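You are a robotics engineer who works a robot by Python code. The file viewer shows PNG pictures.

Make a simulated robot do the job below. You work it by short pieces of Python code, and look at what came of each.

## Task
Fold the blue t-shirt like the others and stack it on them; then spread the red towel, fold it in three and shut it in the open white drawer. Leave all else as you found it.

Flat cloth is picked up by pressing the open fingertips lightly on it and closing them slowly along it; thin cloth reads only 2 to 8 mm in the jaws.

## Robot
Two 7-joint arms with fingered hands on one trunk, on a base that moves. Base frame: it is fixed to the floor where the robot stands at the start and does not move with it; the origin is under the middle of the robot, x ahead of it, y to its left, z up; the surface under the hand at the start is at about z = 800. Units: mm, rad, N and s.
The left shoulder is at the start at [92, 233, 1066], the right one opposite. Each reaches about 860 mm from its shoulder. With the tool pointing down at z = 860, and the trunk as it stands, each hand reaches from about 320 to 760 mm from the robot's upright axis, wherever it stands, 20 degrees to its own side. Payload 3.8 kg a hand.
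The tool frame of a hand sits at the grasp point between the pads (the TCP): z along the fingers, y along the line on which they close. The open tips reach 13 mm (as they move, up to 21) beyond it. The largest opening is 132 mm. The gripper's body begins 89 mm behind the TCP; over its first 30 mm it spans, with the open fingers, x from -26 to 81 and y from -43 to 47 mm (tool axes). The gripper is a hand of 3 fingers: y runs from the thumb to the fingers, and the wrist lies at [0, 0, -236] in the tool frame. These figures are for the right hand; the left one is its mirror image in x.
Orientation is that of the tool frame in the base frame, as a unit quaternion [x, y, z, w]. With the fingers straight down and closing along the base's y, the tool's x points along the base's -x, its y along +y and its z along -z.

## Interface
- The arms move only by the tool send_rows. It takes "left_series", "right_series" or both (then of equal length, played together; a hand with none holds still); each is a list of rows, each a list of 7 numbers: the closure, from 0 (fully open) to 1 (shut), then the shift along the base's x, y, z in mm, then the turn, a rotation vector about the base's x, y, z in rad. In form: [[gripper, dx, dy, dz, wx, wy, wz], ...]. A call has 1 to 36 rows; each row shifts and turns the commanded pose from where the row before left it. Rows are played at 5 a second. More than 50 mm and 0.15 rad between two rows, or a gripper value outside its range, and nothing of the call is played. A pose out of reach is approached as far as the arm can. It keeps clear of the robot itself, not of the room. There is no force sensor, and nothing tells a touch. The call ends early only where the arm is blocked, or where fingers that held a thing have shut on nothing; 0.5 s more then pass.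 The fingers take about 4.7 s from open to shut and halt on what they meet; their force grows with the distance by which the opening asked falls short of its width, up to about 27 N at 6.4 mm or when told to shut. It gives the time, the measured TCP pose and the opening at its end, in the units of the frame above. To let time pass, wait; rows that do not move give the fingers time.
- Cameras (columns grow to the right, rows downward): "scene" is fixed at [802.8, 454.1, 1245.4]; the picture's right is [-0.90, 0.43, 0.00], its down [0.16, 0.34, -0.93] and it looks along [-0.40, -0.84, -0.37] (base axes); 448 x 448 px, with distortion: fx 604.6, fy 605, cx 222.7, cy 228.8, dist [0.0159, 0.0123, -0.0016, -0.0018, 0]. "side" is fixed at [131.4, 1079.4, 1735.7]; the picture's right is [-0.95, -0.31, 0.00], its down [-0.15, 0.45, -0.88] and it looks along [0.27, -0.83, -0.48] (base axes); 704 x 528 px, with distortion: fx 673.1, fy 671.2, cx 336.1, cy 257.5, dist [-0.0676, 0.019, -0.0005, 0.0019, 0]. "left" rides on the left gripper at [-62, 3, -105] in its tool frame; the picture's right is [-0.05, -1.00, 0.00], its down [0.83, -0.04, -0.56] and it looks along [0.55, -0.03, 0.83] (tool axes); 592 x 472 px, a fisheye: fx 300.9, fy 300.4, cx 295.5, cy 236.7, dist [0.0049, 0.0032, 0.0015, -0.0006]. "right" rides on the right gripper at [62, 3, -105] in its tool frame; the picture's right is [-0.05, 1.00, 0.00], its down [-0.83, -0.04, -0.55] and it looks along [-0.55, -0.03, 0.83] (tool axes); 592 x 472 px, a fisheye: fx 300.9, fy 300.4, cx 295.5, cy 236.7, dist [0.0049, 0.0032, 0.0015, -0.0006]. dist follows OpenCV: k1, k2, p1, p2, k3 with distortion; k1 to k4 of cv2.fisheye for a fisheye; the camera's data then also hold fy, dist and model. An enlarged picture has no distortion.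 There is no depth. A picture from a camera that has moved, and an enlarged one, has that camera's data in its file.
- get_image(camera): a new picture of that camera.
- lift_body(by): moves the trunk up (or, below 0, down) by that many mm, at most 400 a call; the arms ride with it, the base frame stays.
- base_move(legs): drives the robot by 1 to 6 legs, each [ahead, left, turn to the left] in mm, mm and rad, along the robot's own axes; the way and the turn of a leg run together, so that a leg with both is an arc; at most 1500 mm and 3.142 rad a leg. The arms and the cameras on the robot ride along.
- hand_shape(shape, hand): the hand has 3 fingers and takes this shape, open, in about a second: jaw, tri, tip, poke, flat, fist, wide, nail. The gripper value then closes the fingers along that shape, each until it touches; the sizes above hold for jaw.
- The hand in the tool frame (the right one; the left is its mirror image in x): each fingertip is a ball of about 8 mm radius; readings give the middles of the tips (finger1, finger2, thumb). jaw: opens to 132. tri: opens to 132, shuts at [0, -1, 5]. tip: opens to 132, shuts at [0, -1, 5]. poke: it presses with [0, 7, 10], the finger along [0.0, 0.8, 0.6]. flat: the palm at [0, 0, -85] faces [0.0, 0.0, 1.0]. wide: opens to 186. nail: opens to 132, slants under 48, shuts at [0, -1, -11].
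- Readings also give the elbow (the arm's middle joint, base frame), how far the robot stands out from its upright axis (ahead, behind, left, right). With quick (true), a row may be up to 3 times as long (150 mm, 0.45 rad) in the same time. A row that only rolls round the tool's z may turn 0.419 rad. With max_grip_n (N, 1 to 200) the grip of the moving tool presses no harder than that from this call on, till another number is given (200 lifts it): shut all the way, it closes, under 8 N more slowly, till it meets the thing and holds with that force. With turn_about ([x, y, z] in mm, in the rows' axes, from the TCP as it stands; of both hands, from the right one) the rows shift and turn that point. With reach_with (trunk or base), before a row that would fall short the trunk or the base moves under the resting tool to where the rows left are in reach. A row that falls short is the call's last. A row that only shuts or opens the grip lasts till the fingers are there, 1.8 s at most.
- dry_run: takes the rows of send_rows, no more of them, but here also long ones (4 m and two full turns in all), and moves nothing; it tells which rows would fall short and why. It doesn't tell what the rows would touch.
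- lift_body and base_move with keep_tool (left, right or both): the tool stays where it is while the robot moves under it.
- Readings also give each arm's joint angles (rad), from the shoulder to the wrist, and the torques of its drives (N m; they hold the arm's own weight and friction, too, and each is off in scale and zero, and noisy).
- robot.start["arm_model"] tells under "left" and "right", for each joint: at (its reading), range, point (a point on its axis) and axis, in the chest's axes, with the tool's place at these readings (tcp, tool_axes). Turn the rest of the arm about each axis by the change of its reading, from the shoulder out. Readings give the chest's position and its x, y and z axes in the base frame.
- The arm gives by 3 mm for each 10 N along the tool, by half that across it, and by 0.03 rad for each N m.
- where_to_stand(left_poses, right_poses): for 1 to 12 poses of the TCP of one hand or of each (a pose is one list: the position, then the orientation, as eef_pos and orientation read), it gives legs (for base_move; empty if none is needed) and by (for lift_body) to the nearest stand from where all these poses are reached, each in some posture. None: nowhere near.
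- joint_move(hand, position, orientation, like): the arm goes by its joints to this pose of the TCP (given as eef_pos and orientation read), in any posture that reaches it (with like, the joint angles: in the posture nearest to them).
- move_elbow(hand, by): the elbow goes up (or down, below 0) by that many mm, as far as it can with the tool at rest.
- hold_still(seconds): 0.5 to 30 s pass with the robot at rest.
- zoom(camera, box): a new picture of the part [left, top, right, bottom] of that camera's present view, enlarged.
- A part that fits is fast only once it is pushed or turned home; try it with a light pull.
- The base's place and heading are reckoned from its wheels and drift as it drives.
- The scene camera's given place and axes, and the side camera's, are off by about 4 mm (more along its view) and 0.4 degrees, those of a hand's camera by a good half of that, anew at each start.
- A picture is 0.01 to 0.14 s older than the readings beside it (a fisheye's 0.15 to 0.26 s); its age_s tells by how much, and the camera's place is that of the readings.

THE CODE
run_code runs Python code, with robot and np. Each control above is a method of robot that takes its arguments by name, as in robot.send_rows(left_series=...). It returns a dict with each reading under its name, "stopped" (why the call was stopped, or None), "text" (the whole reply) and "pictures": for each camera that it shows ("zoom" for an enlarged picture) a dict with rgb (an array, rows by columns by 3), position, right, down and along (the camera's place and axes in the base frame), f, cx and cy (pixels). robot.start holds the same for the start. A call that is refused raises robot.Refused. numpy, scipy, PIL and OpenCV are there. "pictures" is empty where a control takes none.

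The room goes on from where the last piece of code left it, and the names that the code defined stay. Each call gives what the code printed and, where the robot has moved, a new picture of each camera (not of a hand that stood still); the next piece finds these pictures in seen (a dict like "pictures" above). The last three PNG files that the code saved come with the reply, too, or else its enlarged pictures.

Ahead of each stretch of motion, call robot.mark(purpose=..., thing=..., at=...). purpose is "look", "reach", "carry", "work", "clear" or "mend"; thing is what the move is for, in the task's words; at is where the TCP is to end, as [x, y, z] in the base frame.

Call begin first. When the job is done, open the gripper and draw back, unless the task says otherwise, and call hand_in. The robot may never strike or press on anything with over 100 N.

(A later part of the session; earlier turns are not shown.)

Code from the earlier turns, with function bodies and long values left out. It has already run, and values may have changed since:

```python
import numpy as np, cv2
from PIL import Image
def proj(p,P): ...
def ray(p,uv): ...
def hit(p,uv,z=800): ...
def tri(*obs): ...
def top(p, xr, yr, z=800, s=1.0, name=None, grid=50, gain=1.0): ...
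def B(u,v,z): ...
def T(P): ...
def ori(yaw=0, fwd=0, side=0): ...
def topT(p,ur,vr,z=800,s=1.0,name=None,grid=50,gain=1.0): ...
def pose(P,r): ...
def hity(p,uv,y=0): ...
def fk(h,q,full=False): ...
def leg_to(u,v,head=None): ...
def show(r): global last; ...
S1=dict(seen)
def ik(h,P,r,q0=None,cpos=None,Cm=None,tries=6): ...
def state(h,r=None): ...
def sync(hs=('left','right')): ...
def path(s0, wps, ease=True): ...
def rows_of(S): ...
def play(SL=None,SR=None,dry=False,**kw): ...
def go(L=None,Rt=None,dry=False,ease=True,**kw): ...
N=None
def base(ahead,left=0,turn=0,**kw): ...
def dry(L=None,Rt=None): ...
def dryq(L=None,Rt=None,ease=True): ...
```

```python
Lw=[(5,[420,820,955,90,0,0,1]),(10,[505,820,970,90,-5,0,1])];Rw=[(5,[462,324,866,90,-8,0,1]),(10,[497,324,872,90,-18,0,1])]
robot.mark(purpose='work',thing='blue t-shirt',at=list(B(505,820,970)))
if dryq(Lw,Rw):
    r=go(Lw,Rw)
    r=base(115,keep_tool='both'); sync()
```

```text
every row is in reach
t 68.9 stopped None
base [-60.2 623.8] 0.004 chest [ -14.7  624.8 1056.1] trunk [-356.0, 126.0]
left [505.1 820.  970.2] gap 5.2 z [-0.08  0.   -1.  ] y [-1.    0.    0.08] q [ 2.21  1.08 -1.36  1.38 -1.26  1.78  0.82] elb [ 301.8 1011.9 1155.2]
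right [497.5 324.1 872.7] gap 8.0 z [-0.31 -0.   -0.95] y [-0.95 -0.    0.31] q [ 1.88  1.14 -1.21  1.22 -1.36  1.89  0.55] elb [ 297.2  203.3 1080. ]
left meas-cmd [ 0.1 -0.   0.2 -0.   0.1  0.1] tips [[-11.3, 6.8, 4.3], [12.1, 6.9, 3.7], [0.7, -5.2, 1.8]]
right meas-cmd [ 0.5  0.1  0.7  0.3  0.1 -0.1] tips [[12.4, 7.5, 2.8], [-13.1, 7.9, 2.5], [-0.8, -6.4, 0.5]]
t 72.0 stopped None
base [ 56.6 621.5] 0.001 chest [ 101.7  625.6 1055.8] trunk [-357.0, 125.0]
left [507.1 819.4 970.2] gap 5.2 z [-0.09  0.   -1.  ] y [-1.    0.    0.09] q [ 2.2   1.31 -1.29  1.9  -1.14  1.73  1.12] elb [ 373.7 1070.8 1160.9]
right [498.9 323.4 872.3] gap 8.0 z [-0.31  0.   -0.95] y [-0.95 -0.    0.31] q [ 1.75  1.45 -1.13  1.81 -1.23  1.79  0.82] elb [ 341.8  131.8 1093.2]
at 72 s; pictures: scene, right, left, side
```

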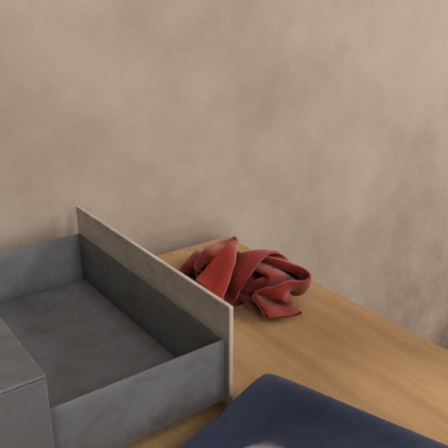

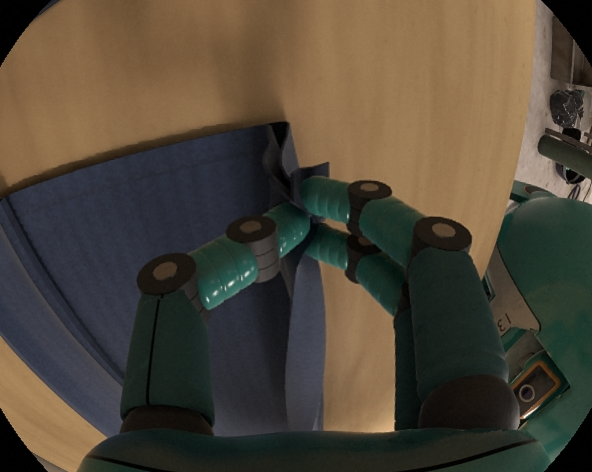

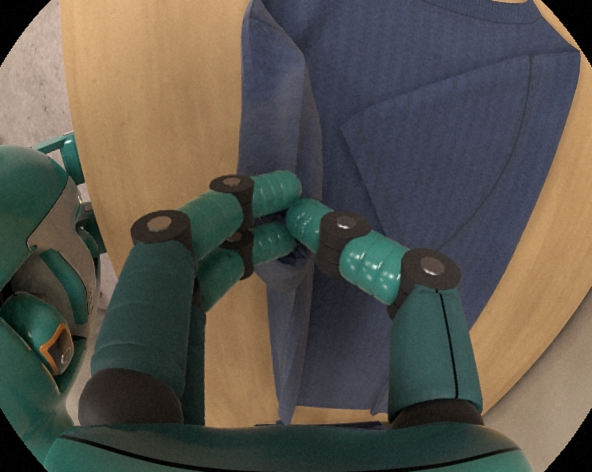

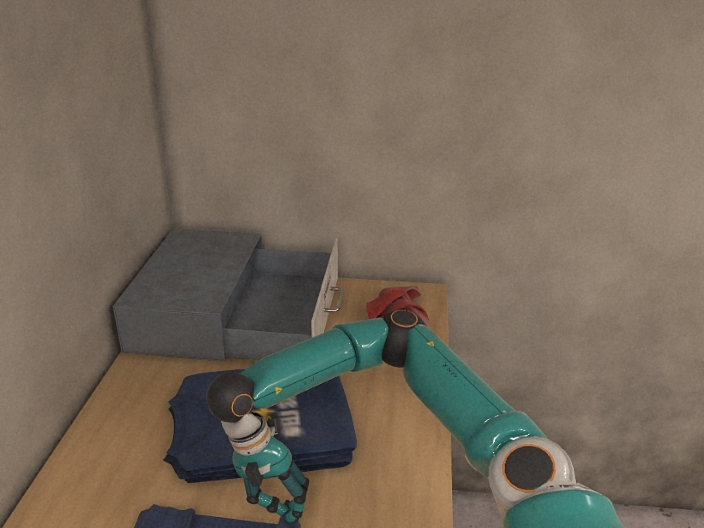

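```python
Lw=[(6,[595,820,930,90,-12,0,1]),(12,[660,820,850,90,-18,0,1])];Rw=[(6,[522,324,860,90,-28,0,1]),(12,[540,324,836,90,-36,0,1])]
robot.mark(purpose='work',thing='blue t-shirt',at=list(B(670,820,840)))
if dryq(Lw,Rw): r=go(Lw,Rw)
```

```text
every row is in reach
t 75.9 stopped None
base [ 56.7 621.5] 0.001 chest [ 102.1  625.4 1056.7] trunk [-357.0, 125.0]
left [660.2 820.3 849.9] gap 5.2 z [-0.3  -0.   -0.95] y [-0.95 -0.    0.3 ] q [ 2.02  0.8  -1.42  0.89 -1.29  1.8   0.54] elb [ 459.9  943.8 1083.2]
right [539.5 324.6 835.9] gap 6.4 z [-0.59 -0.   -0.81] y [-0.81  0.    0.59] q [ 1.92  1.16 -1.53  1.28 -1.09  1.9   0.56] elb [ 411.7  201.2 1085. ]
left meas-cmd [ 0.2  0.3 -0.1  0.1  0.3 -0. ] tips [[-11.0, 6.0, 4.3], [12.1, 6.9, 3.7], [0.7, -5.2, 1.8]]
right meas-cmd [-0.5  0.6 -0.1  0.   0.1 -0.3] tips [[12.3, 5.8, 3.2], [-13.1, 7.9, 2.5], [-0.8, -6.4, 0.5]]
at 76 s; pictures: scene, right, left, side
```

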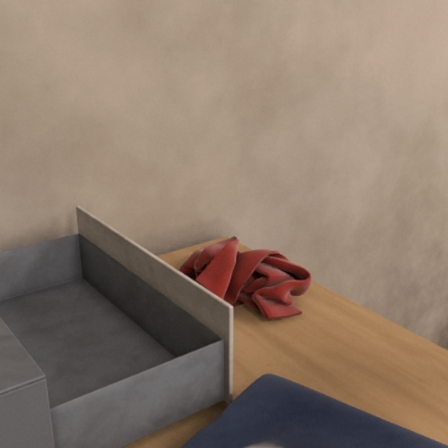

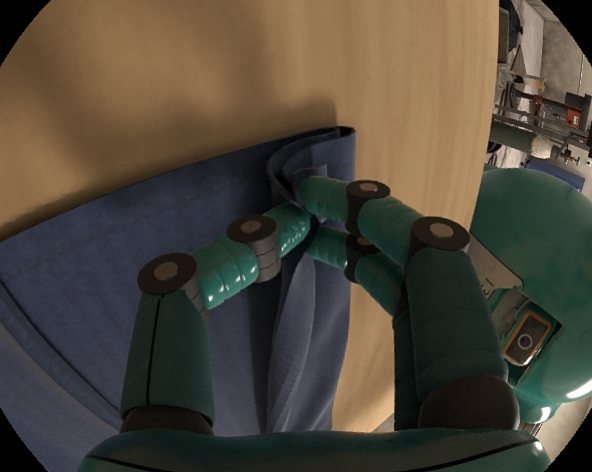

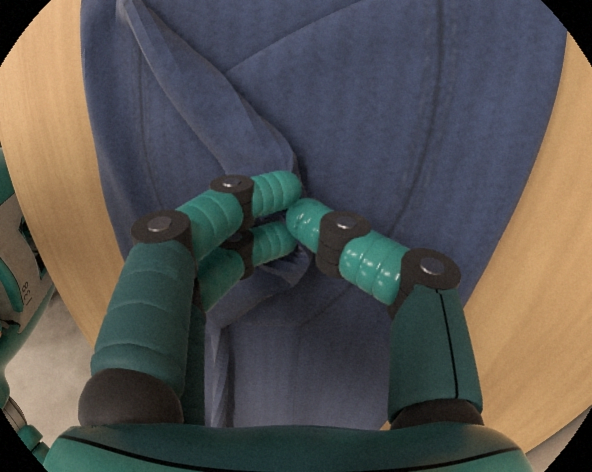

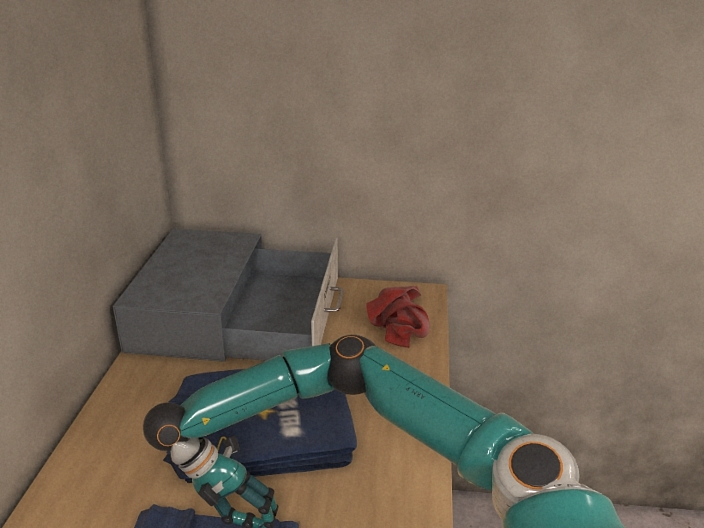

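```python
S5=dict(seen)
topT(S5['left'],(350,850),(450,1050),z=810,s=1.3,name='a.png',gain=1.5)
topT(S5['right'],(350,850),(250,850),z=805,s=1.3,name='b.png',gain=1.5)
```

```text
at 76 s; pictures: a.png, b.png
```

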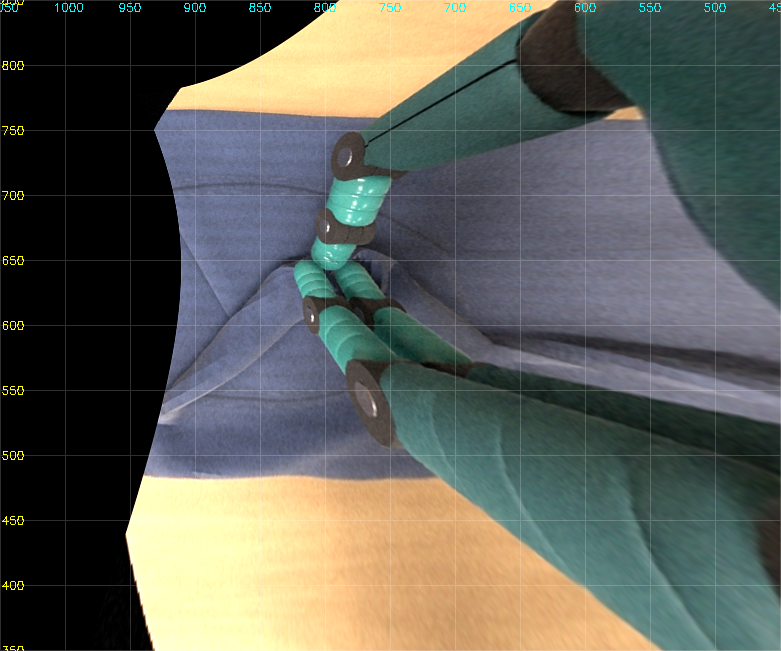

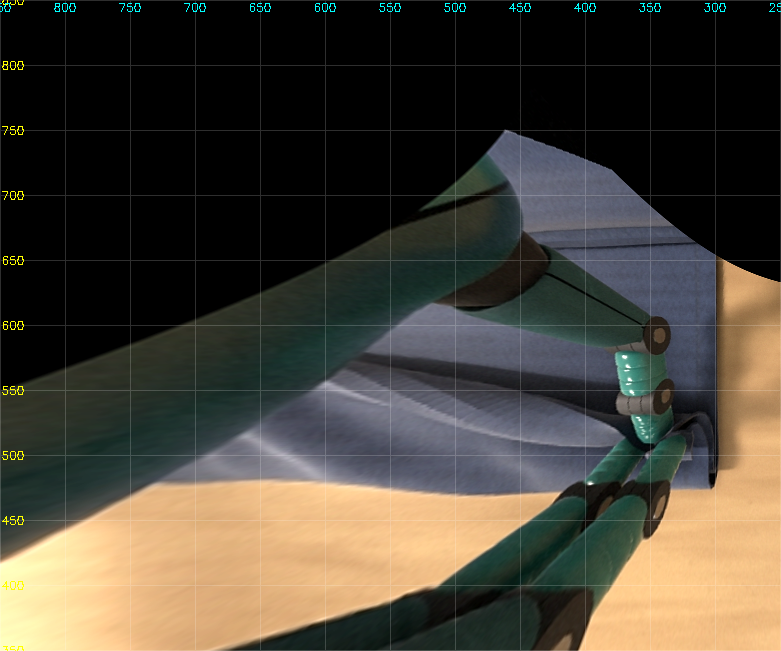

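```python
Lw=[(4,[675,820,838,90,-16,0,1]),(9,[690,820,836,90,-8,0,.80]),(15,[735,818,836,90,0,0,.72]),(19,[742,818,880,90,2,0,.66])]
Rw=[(4,[560,324,828,90,-32,0,1]),(9,[575,324,828,90,-14,0,.80]),(15,[635,324,826,90,-4,0,.72]),(19,[645,324,875,90,0,0,.66])]
if dryq(Lw,Rw): r=go(Lw,Rw)
```

```text
every row is in reach
t 80.6 stopped None
base [ 56.7 621.5] 0.001 chest [ 101.8  625.2 1057.4] trunk [-357.0, 125.0]
left [741.8 818.  880. ] gap 44.8 z [ 0.03 -0.   -1.  ] y [-1.   -0.   -0.03] q [ 2.09  0.79 -1.41  0.84 -1.44  1.57  0.5 ] elb [ 459.7  936.7 1102.9]
right [644.2 323.3 874.9] gap 44.0 z [-0. -0. -1.] y [-1. -0.  0.] q [ 2.02  1.3  -1.44  1.46 -1.38  1.52  0.62] elb [ 385.6  175.5 1121. ]
left meas-cmd [-0.2 -0.   0.   0.  -0.2 -0.3] tips [[-12.6, 30.3, 4.5], [12.1, 29.7, 4.3], [0.0, -30.7, 4.5]]
right meas-cmd [-0.8 -0.7 -0.1  0.  -0.1 -0.2] tips [[11.5, 30.5, 5.4], [-11.8, 30.0, 5.5], [0.7, -32.3, 4.1]]
at 81 s; pictures: scene, right, left, side
```

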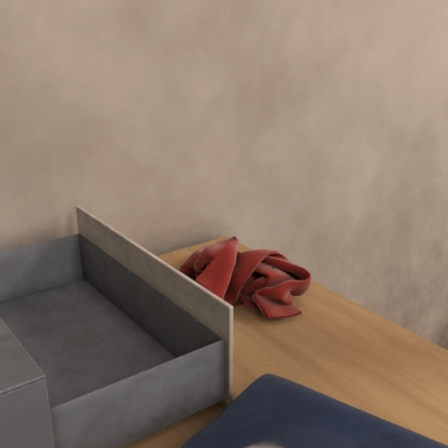

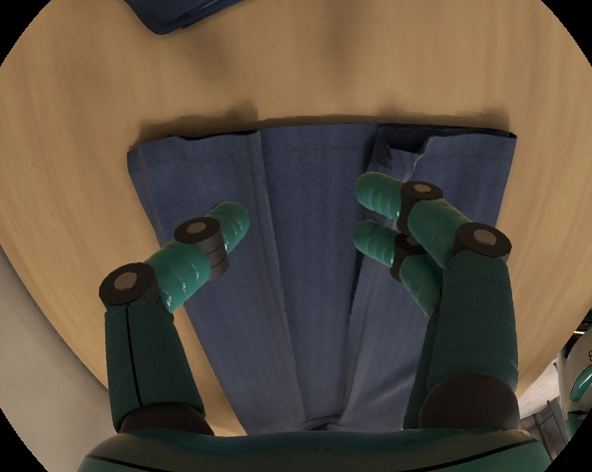

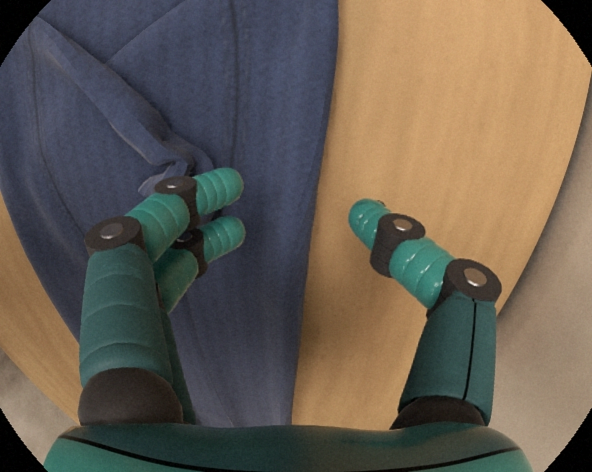

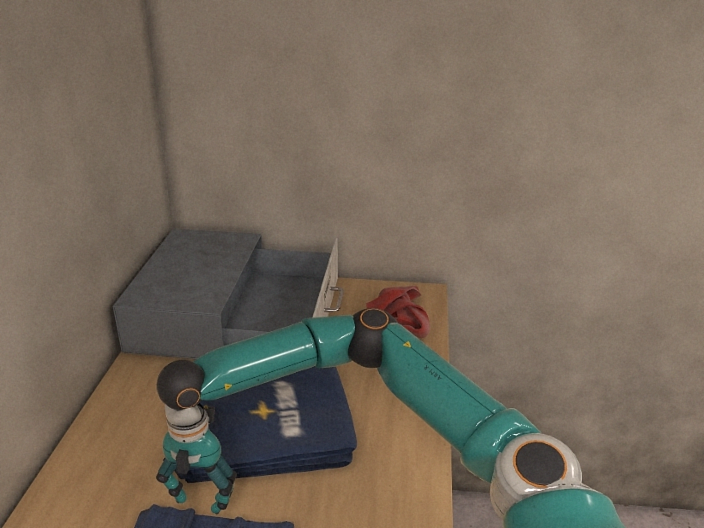

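```python
S6=dict(seen)
topT(S6['left'],(450,850),(550,1000),z=812,s=2,name='a.png',gain=1.7)
topT(S6['right'],(400,850),(250,800),z=805,s=1.6,name='b.png',gain=1.5)
z=robot.zoom(camera='left',box=[0,0,260,260])['pictures']['zoom'];Image.fromarray(np.clip(z['rgb']*1.8,0,255).astype(np.uint8)).save('c.png')
```

```text
at 81 s; pictures: a.png, b.png, c.png
```

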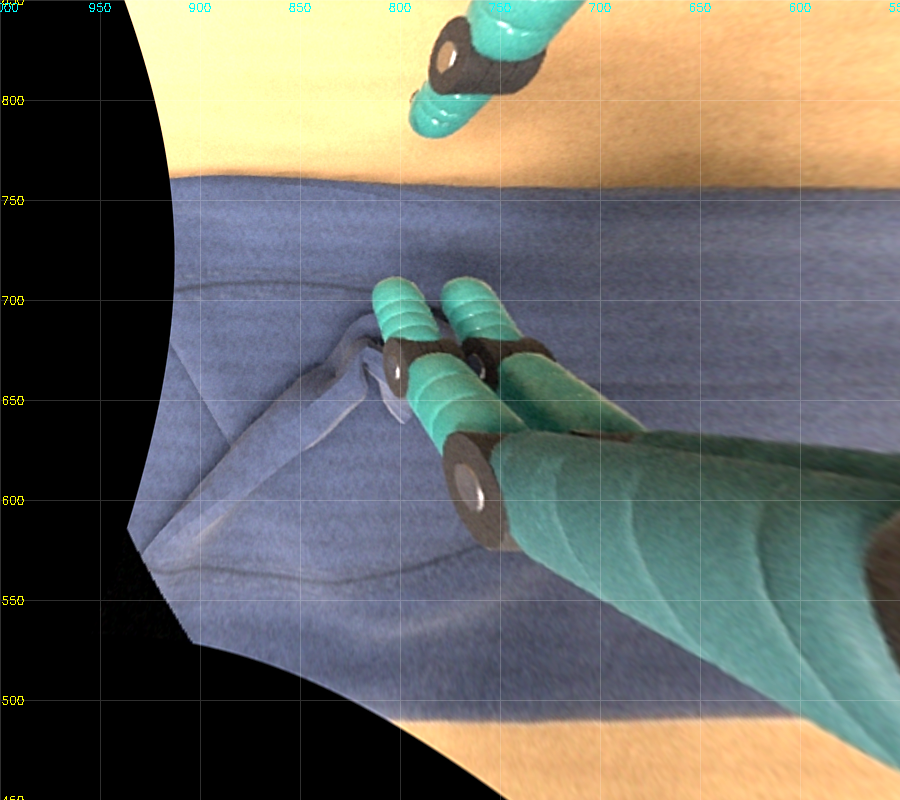

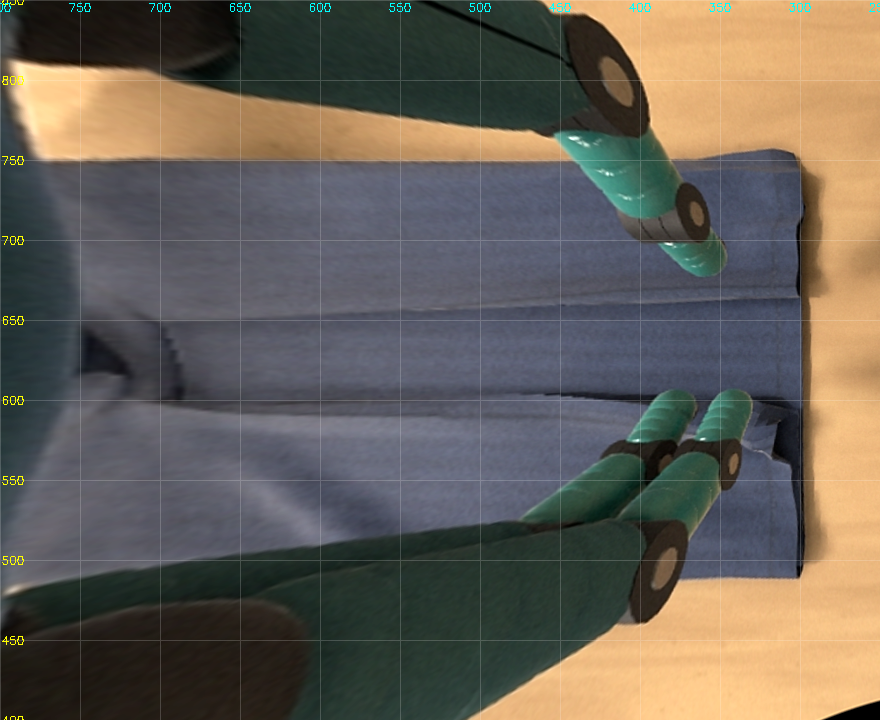

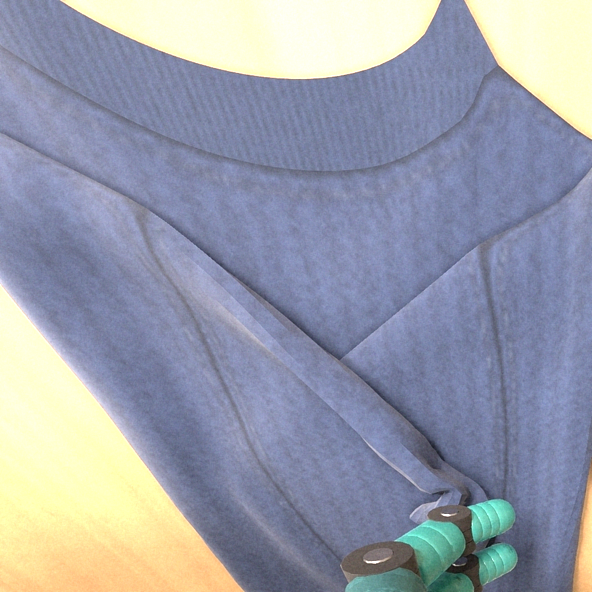

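```python
for vv in (334,381,420):
  print('far=right, v',vv)
  dryq([(12,[560,600,980,135,0,0,.58]),(24,[528,vv,880,180,0,0,.58]),(28,[528,vv,820,180,0,0,.58]),(36,[528,621,900,180,0,-10,.58])],
       [(12,[700,vv,900,150,0,0,.58]),(24,[718,vv,880,180,0,0,.58]),(28,[718,vv,816,180,0,0,.58]),(36,[718,621,900,180,0,-10,.58])])
print('far=left')
for vv in (621,660):
  dryq([(16,[718,vv,880,0,0,0,.58]),(20,[718,vv,820,0,0,0,.58]),(30,[718,840,850,0,0,-20,.58])],
       [(16,[528,vv,880,0,0,0,.58]),(20,[528,vv,816,0,0,0,.58]),(30,[528,840,850,0,0,-20,.58])])
```

```text
far=right, v 334
left hand would fall short: row 21, 22, 23, 24, 25, 26, 27, 28, 29 (row 21: the arm is stretched; short by 12.0 mm and 0.035 rad; another posture of the arm reaches the last pose; with reach_with the robot looks for a place from which the rows are in reach)
right hand would fall short: row 36 (row 36: the arm is stretched; short by 15.0 mm and 0.017 rad; no clear posture reaches the last pose from here; it does with the base 100.0 mm ahead and 0.0 to the left; it does with the tool turned by [0.209, -0.14, 0.035] rad about the base axes; with reach_with the robot looks for a place from which t
far=right, v 381
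right hand would fall short: row 36 (row 36: the arm is stretched; short by 14.0 mm and 0.017 rad; no clear posture reaches the last pose from here; it does with the base 100.0 mm ahead and 0.0 to the left; it does with the tool turned by [0.209, -0.14, 0.035] rad about the base axes; with reach_with the robot looks for a place from which the rows are in reach)
far=right, v 420
right hand would fall short: row 36 (row 36: the arm is stretched; short by 15.0 mm and 0.017 rad; no clear posture reaches the last pose from here; it does with the base 100.0 mm ahead and 0.0 to the left; it does with the tool turned by [0.209, -0.14, 0.035] rad about the base axes; with reach_with the robot looks for a place from which the rows are in reach)
far=left
right hand would fall short: row 29, 30 (row 29: the arm is stretched; short by 13.0 mm and 0.017 rad; no clear posture reaches the last pose from here; it does with the base 71.0 mm ahead and 71.0 to the left; it does with the tool turned by [0.506, 0.087, 0.0] rad about the base axes; with reach_with the robot looks for a place from which the rows are in reach)
right hand would fall short: row 29, 30 (row 29: the arm is stretched; short by 14.0 mm and 0.035 rad; no clear posture reaches the last pose from here; it does with the base 71.0 mm ahead and 71.0 to the left; it does with the tool turned by [0.506, 0.087, 0.0] rad about the base axes; with reach_with the robot looks for a place from which the rows are in reach)
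at 81 s; pictures: scene, side
```

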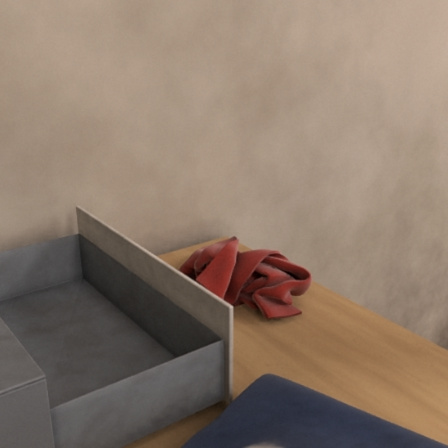

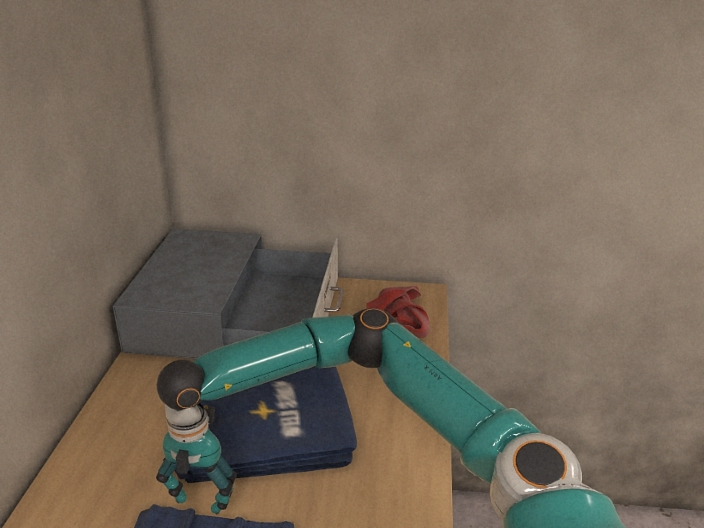

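```python
for uv in [(470,86),(545,103),(87,114),(10,146)]:
    print(uv,T(hit(S1['right'],uv,20)))
for uv in [(348,12),(408,15)]: print('foot',T(hit(S1['right'],uv,0)))
```

```text
(470, 86) [257.7 998.1  20. ]
(545, 103) [ 264.9 1409.8   20. ]
(87, 114) [ 276.9 -485.1   20. ]
(10, 146) [  308.4 -1051.8    20. ]
foot [ 30.2 533.6   0. ]
foot [ 23.1 744.3   0. ]
at 81 s; pictures: none, as the robot has not moved
```

```python
Lw=[(15,[716,661,905,0,0,0,.56])];Rw=[(5,[610,400,915,60,0,0,.62]),(15,[530,661,905,0,0,0,.56])]
robot.mark(purpose='reach',thing='blue t-shirt',at=list(B(716,338,825)))
if dryq(Lw,Rw):
    r=go(Lw,Rw); S7=dict(seen); S7=dict(r['pictures'])
    r=base(3,-322)
```

```text
every row is in reach
t 84.1 stopped None
base [ 56.7 621.5] 0.001 chest [ 102.4  625.5 1054.2] trunk [-357.0, 125.0]
left [716.3 661.3 904.9] gap 57.6 z [-0. -0. -1.] y [ 0.  1. -0.] q [ 2.2   0.46 -1.36  0.65 -1.45  1.66 -0.9 ] elb [ 467.1  823.7 1108.9]
right [529.4 661.3 904.6] gap 57.2 z [-0.   -0.01 -1.  ] y [ 0.    1.   -0.01] q [ 2.33  0.67 -1.5   1.62 -1.26  1.47  3.  ] elb [ 458.6  372.6 1163. ]
left meas-cmd [ 0.3  0.3 -0.1 -0.1 -0.  -0.2] tips [[-12.4, 37.4, 5.2], [11.7, 36.8, 4.4], [0.1, -38.5, 4.2]]
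right meas-cmd [-0.6  0.3 -0.4 -0.1 -0.1 -0.3] tips [[12.0, 36.6, 4.9], [-12.5, 37.7, 4.7], [-0.3, -38.3, 3.7]]
t 87.4 stopped None
base [ 59.5 302.2] 0.009 chest [ 106.8  298.4 1053.9] trunk [-355.0, 126.0]
left [720.3 336.5 904.9] gap 57.6 z [-0. -0. -1.] y [-0.  1. -0.] q [ 2.2   0.46 -1.36  0.65 -1.45  1.66 -0.9 ] elb [ 471.   498.2 1109. ]
right [533.2 335.1 904.8] gap 57.6 z [-0. -0. -1.] y [-0.  1. -0.] q [ 2.33  0.67 -1.5   1.62 -1.26  1.47  3.  ] elb [ 463.3   47.5 1162.9]
at 87 s; pictures: scene, right, left, side
```

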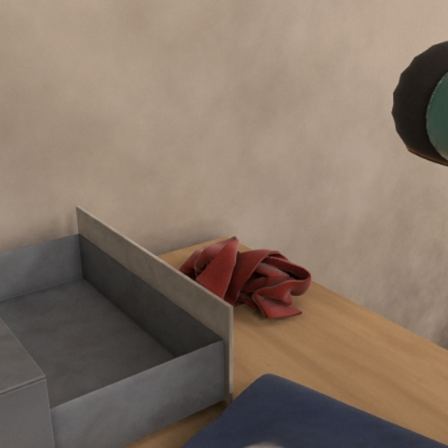

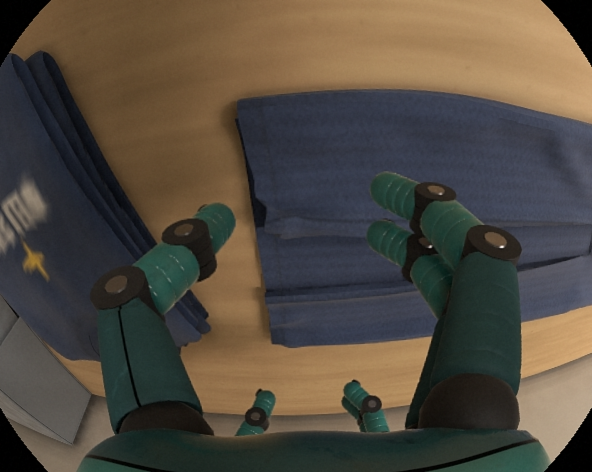

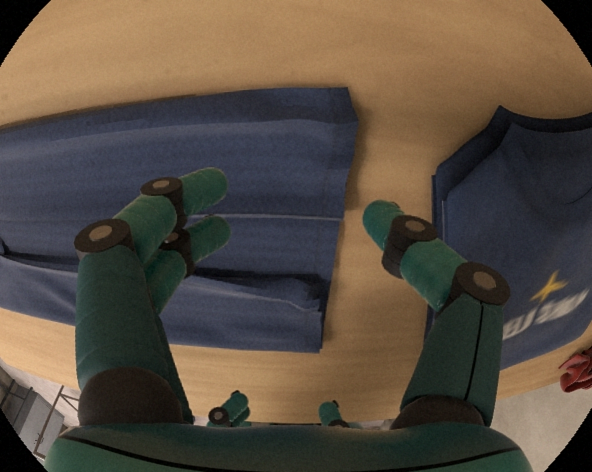

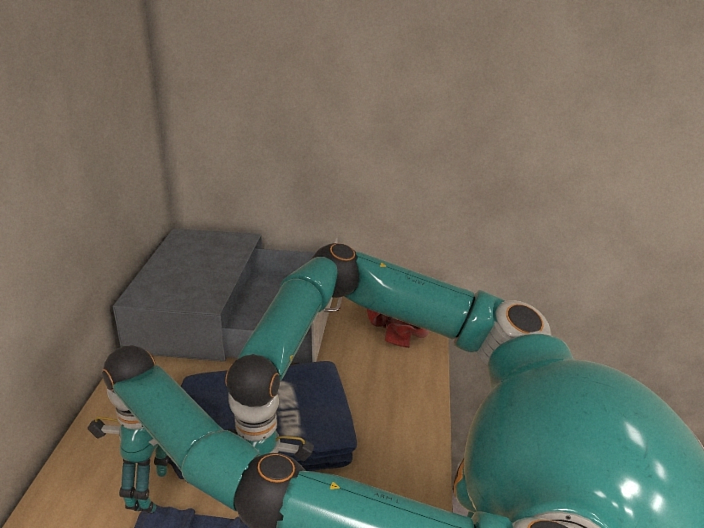

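```python
S8=dict(seen)
print('R: near corner',T(hit(S8['right'],(237,101),806)),'far corner',T(hit(S8['right'],(274,345),806)))
print('L: far corner',T(hit(S8['left'],(348,88),810)),'near corner',T(hit(S8['left'],(321,352),810)))
topT(S7['left'],(400,850),(250,1050),z=810,s=1.2,name='a.png',gain=1.6)
topT(S7['right'],(400,850),(250,1050),z=806,s=1.2,name='b.png',gain=1.6)
topT(S8['left'],(350,850),(-200,600),z=840,s=1.2,name='c.png',gain=1.6)
for side in (0,-15,-25):
  print(side)
  dryq([(5,[718,340,820,0,0,0,1]),(15,[718,400,960,0,0,side/2,1]),(28,[718,430,840,0,0,side,1])],
     [(5,[528,340,816,0,0,0,1]),(15,[528,400,960,0,0,side/2,1]),(28,[528,430,840,0,0,side,1])])
```

```text
R: near corner [495.8 297.5 806. ] far corner [751.9 299.5 806. ]
L: far corner [766.3 304.2 810. ] near corner [491.5 293.4 810. ]
Traceback (most recent call last):
  File "code46", line 4, in <module>
    topT(S7['left'],(400,850),(250,1050),z=810,s=1.2,name='a.png',gain=1.6)
         ~~^^^^^^^^
KeyError: 'left'
at 87 s; pictures: none, as the robot has not moved
```

```python
topT(S8['left'],(350,850),(-200,600),z=838,s=1.2,name='c.png',gain=1.6)
topT(S8['right'],(350,850),(-200,600),z=834,s=1.2,name='b.png',gain=1.6)
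for side in (0,-15,-25):
  print(side)
  dryq([(5,[722,340,820,0,0,0,1]),(15,[722,400,960,0,0,side/2,1]),(28,[722,430,840,0,0,side,1])],
     [(5,[532,340,816,0,0,0,1]),(15,[532,400,960,0,0,side/2,1]),(28,[532,430,840,0,0,side,1])])
```

```text
0
every row is in reach
-15
every row is in reach
-25
every row is in reach
at 87 s; pictures: scene, side, c.png, b.png
```

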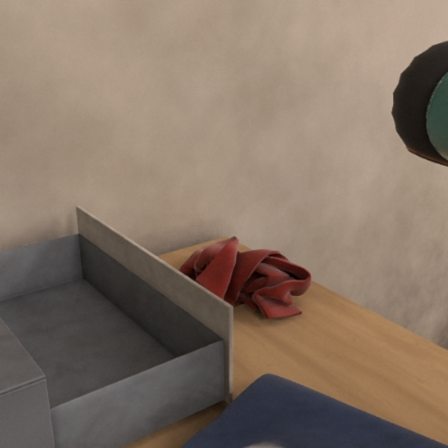

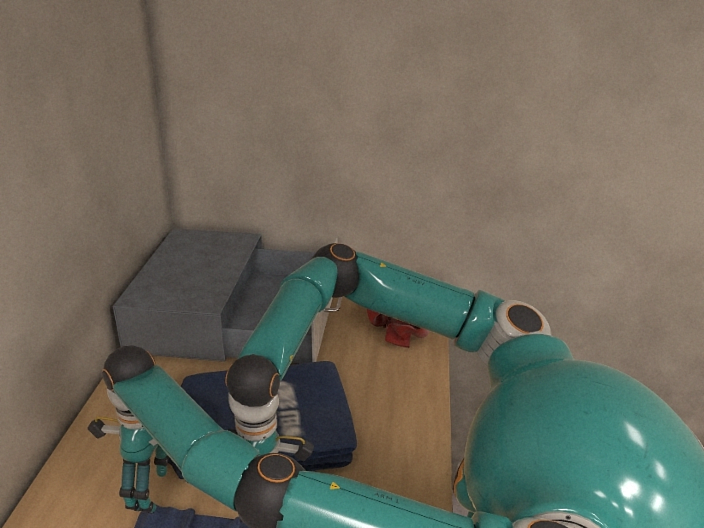

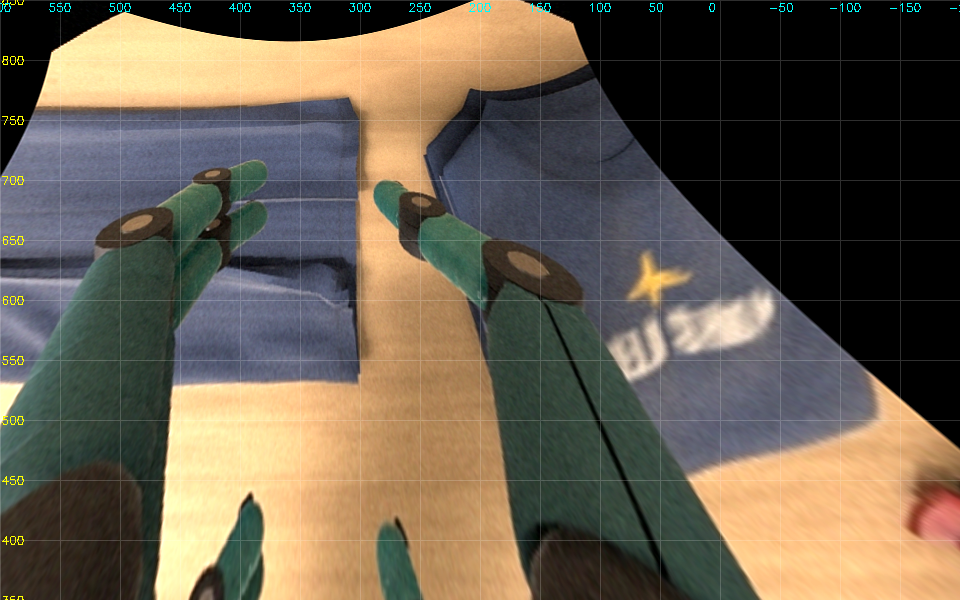

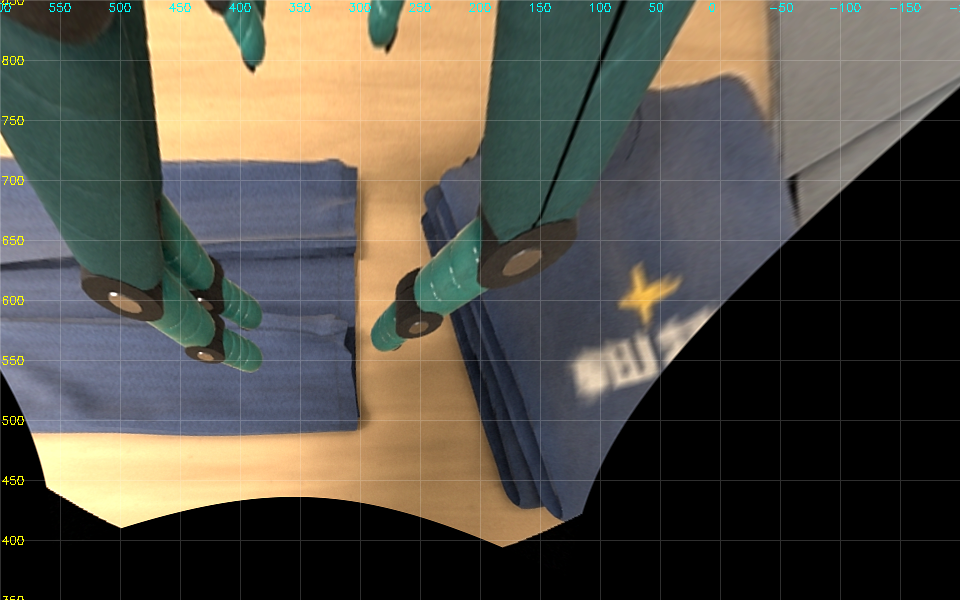

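```python
r=go([(5,[724,344,836,0,0,0,N]),(9,[724,344,818,0,0,0,N])],[(5,[532,342,832,0,0,0,N]),(9,[532,342,814,0,0,0,N])])
```

```text
t 89.7 stopped None
base [ 59.6 302.6] 0.009 chest [ 106.   299.2 1054.1] trunk [-355.0, 126.0]
left [724.3 344.9 821.6] gap 57.6 z [ 0. -0. -1.] y [-0.  1. -0.] q [ 2.07  0.46 -1.39  0.7  -1.5   1.53 -0.89] elb [ 474.8  508.9 1066. ]
right [531.8 343.3 816.4] gap 57.6 z [ 0.  0. -1.] y [-0.  1.  0.] q [ 2.32  0.6  -1.74  1.64 -1.28  1.21  3.01] elb [ 468.3   67.6 1150. ]
left meas-cmd [ 0.3  0.9  3.6  0.2  0.1 -0. ] tips [[-12.4, 37.4, 5.2], [12.0, 35.6, 5.2], [0.1, -38.5, 4.2]]
right meas-cmd [-0.2  1.3  2.4  0.2  0.2  0.2] tips [[12.0, 36.6, 4.9], [-12.5, 37.7, 4.7], [-0.3, -38.3, 3.7]]
at 90 s; pictures: scene, right, left, side
```

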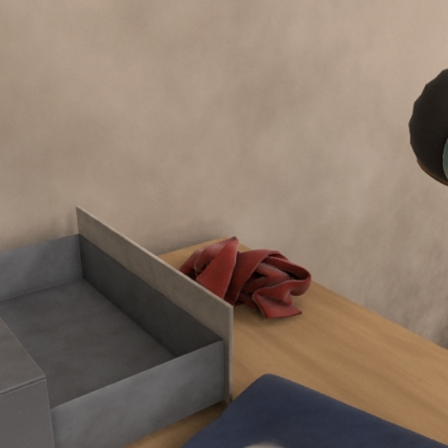

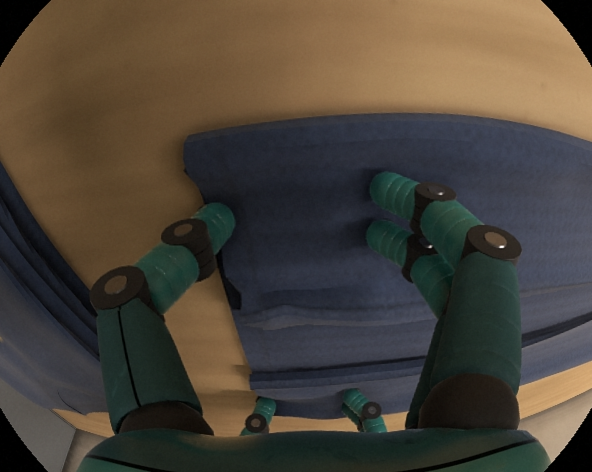

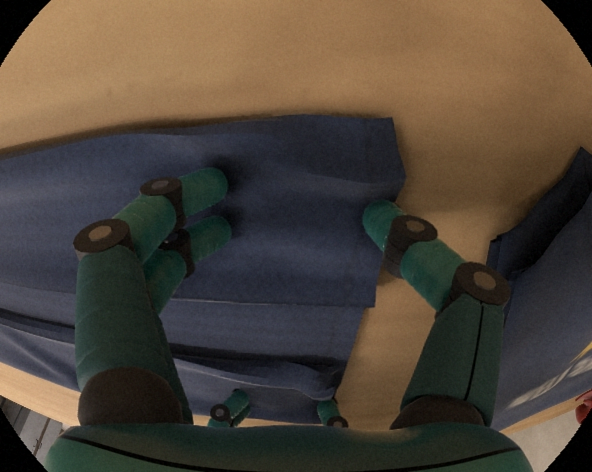

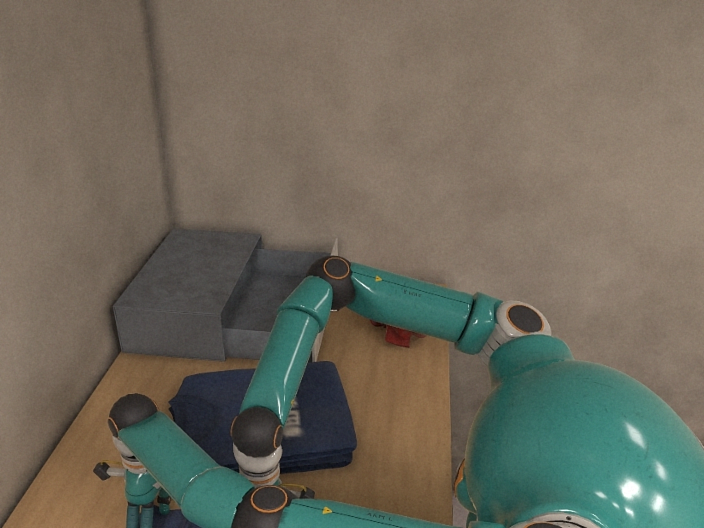

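```python
robot.mark(purpose='work',thing='blue t-shirt',at=list(B(724,362,818)))
r=go([(11,[N,362,818.5,N,N,N,.94]),(13,[N,N,N,N,N,N,1]),(15,[N]*7)],[(11,[N,360,813.5,N,N,N,.94]),(13,[N,N,N,N,N,N,1]),(15,[N]*7)],ease=False)
robot.zoom(camera='right',box=[200,100,400,300]);robot.zoom(camera='left',box=[200,100,400,300])
```

```text
t 93.2 stopped None
base [ 59.6 302.6] 0.009 chest [ 106.4  299.1 1054.7] trunk [-355.0, 126.0]
left [723.8 361.8 820.2] gap 14.8 z [-0. -0. -1.] y [-0.  1. -0.] q [ 2.05  0.51 -1.39  0.77 -1.49  1.53 -0.88] elb [ 475.6  529.2 1065.8]
right [531.8 361.1 814.4] gap 10.0 z [ 0.  0. -1.] y [-0.  1.  0.] q [ 2.33  0.55 -1.74  1.58 -1.27  1.2   3.01] elb [ 467.3   85.3 1148.1]
left meas-cmd [-0.2 -0.2  1.7  0.2 -0.  -0.2] tips [[-12.3, 10.7, 2.9], [12.1, 11.0, 2.6], [0.2, -10.1, 1.1]]
right meas-cmd [-0.2  1.1  0.9  0.   0.1  0.1] tips [[11.8, 8.3, 3.6], [-11.9, 9.3, 4.1], [0.6, -6.5, -0.2]]
at 93 s; pictures: scene, right, left, side, 121_zoom.png, 122_zoom.png
```

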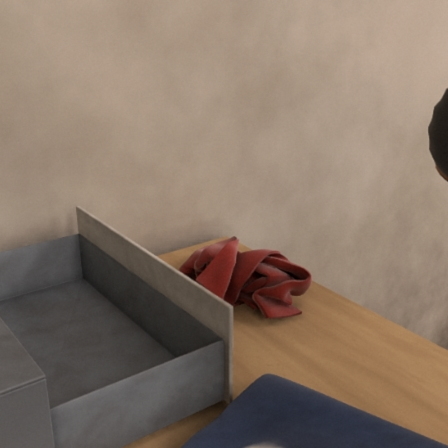

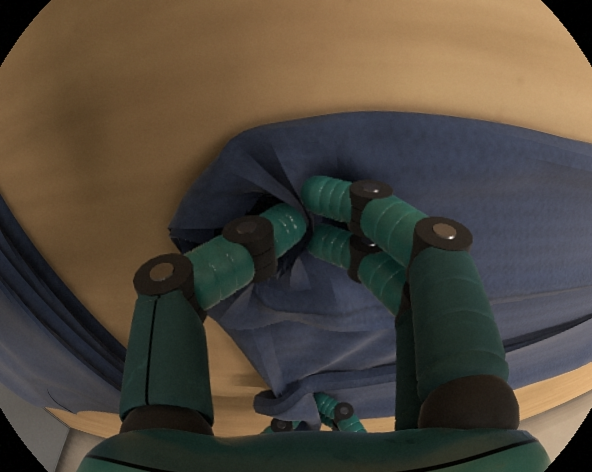

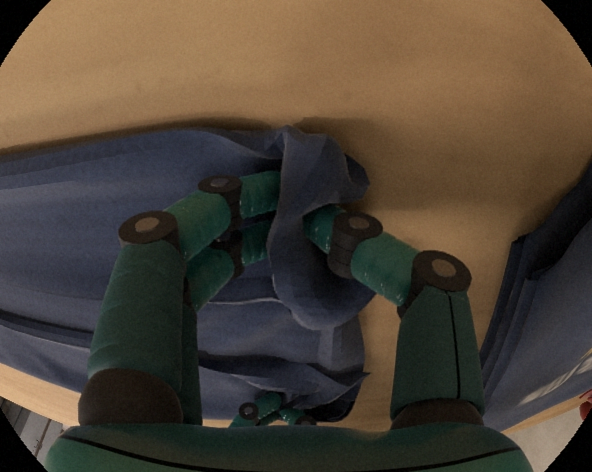

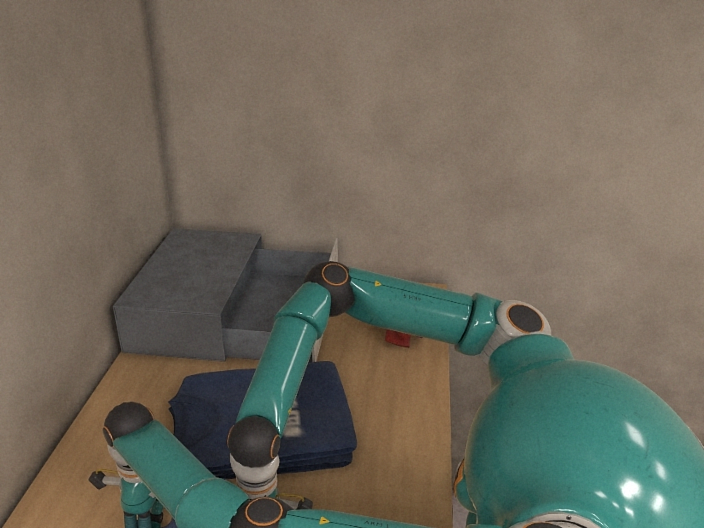

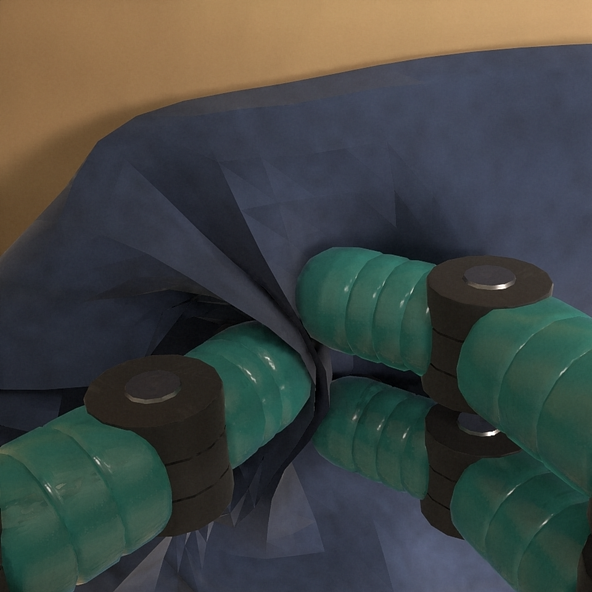

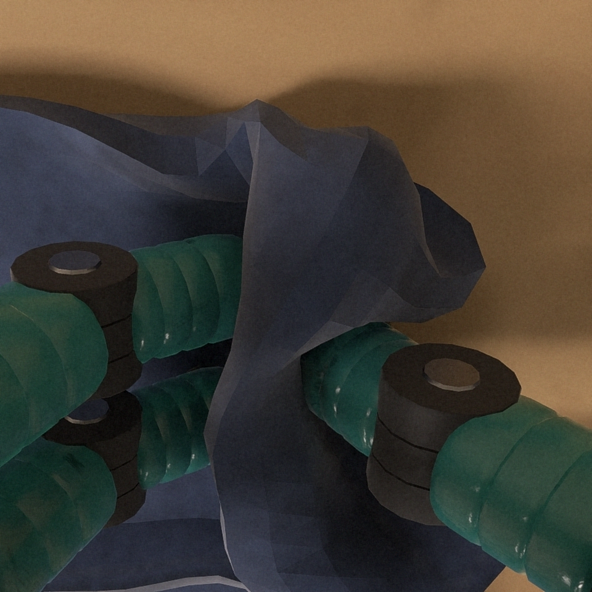

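```python
Lw=[(9,[724,440,950,0,0,-4,1])];Rw=[(9,[531,440,946,0,0,-4,1])]
if dryq(Lw,Rw): r=go(Lw,Rw)
robot.zoom(camera='right',box=[130,60,450,380]);robot.zoom(camera='left',box=[140,60,460,380])
```

```text
every row is in reach
t 95.5 stopped None
base [ 59.6 302.6] 0.009 chest [ 106.7  299.4 1054.6] trunk [-355.0, 126.0]
left [723.7 441.1 949.9] gap 12.4 z [-0.   -0.07 -1.  ] y [-0.    1.   -0.07] q [ 2.18  0.76 -1.3   0.85 -1.41  1.71 -0.98] elb [ 462.8  593.3 1129. ]
right [530.9 441.  946.8] gap 8.8 z [ 0.   -0.07 -1.  ] y [ 0.    1.   -0.07] q [ 2.53  0.3  -1.61  1.15 -1.07  1.54  2.9 ] elb [ 431.9  174.1 1194.8]
left meas-cmd [-0.3  1.1 -0.1  0.2 -0.  -0.1] tips [[-12.1, 10.8, 4.1], [11.9, 10.3, 2.5], [-0.7, -10.2, 2.3]]
right meas-cmd [-0.1  1.   0.8 -0.1  0.2  0.1] tips [[12.1, 7.1, 2.5], [-12.5, 6.7, 2.0], [-0.1, -6.1, -0.4]]
at 95 s; pictures: scene, right, left, side, 126_zoom.png, 127_zoom.png
```

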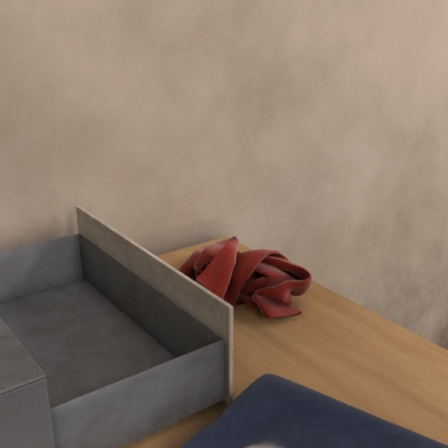

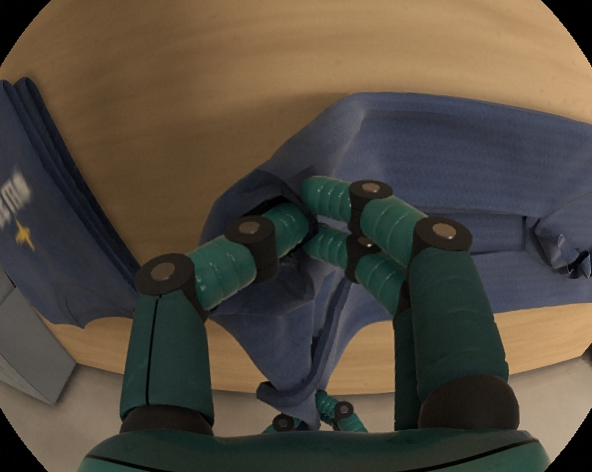

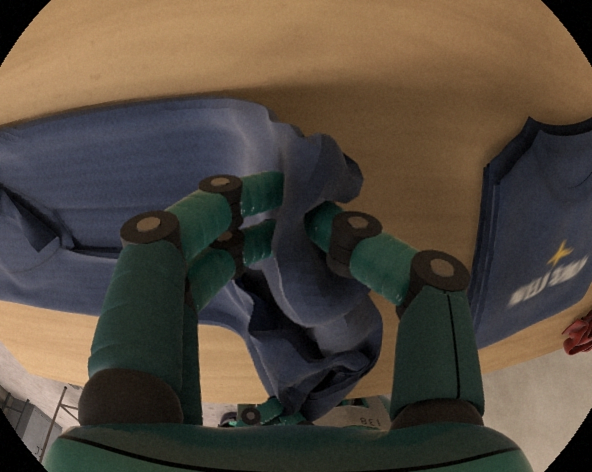

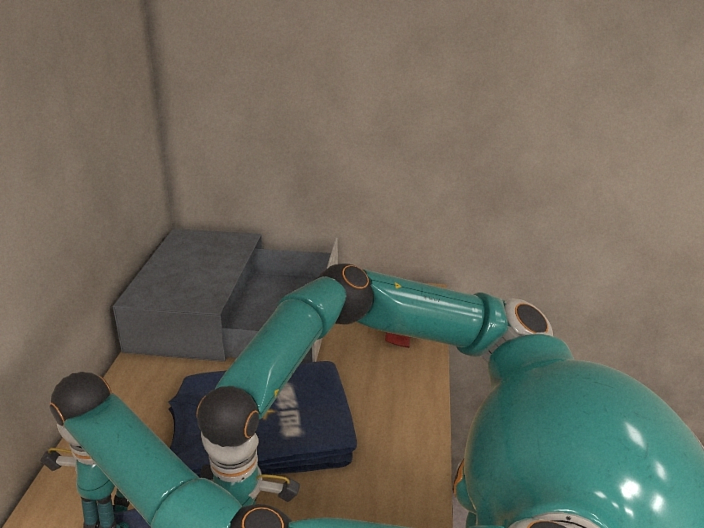

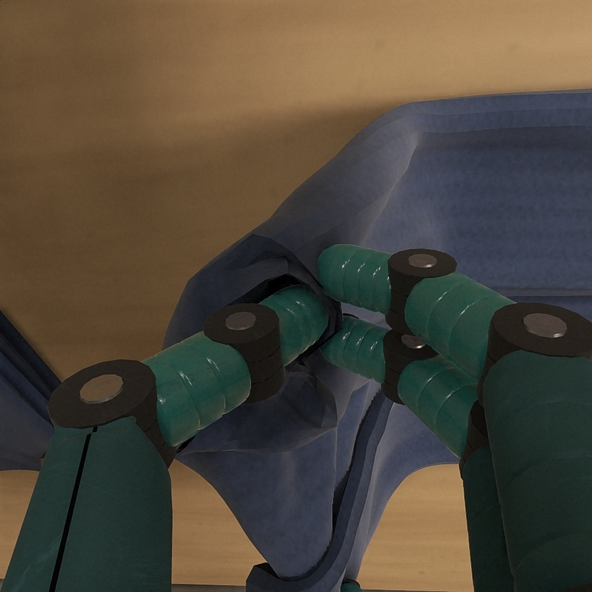

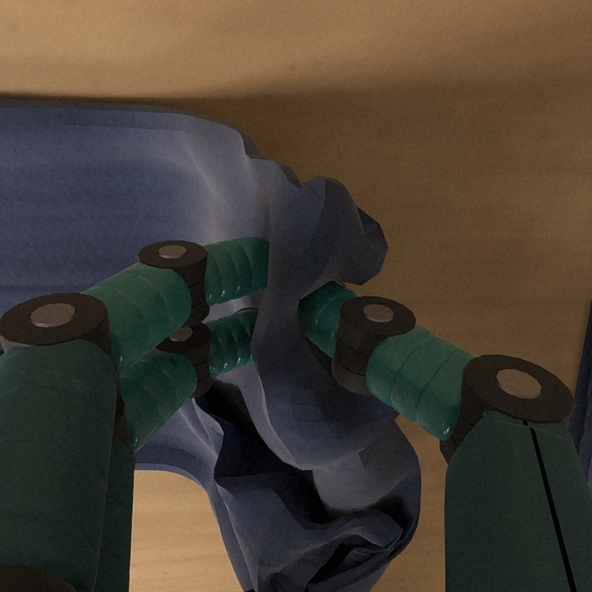

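```python
robot.mark(purpose='work',thing='blue t-shirt',at=list(B(724,835,950)))
r=base(3,395)
```

```text
t 99.3 stopped None
base [ 55.6 690.5] 0.019 chest [ 102.4  695.3 1054.4] trunk [-356.0, 126.0]
left [718.5 842.  949.4] gap 12.0 z [-0.   -0.07 -1.  ] y [-0.01  1.   -0.07] q [ 2.18  0.75 -1.3   0.85 -1.41  1.71 -0.98] elb [ 456.4  991.3 1128.9]
right [525.5 840.2 946.3] gap 8.8 z [ 0.01 -0.07 -1.  ] y [-0.01  1.   -0.07] q [ 2.53  0.3  -1.61  1.15 -1.07  1.54  2.9 ] elb [ 429.8  572.  1194.9]
at 99 s; pictures: scene, right, left, side
```

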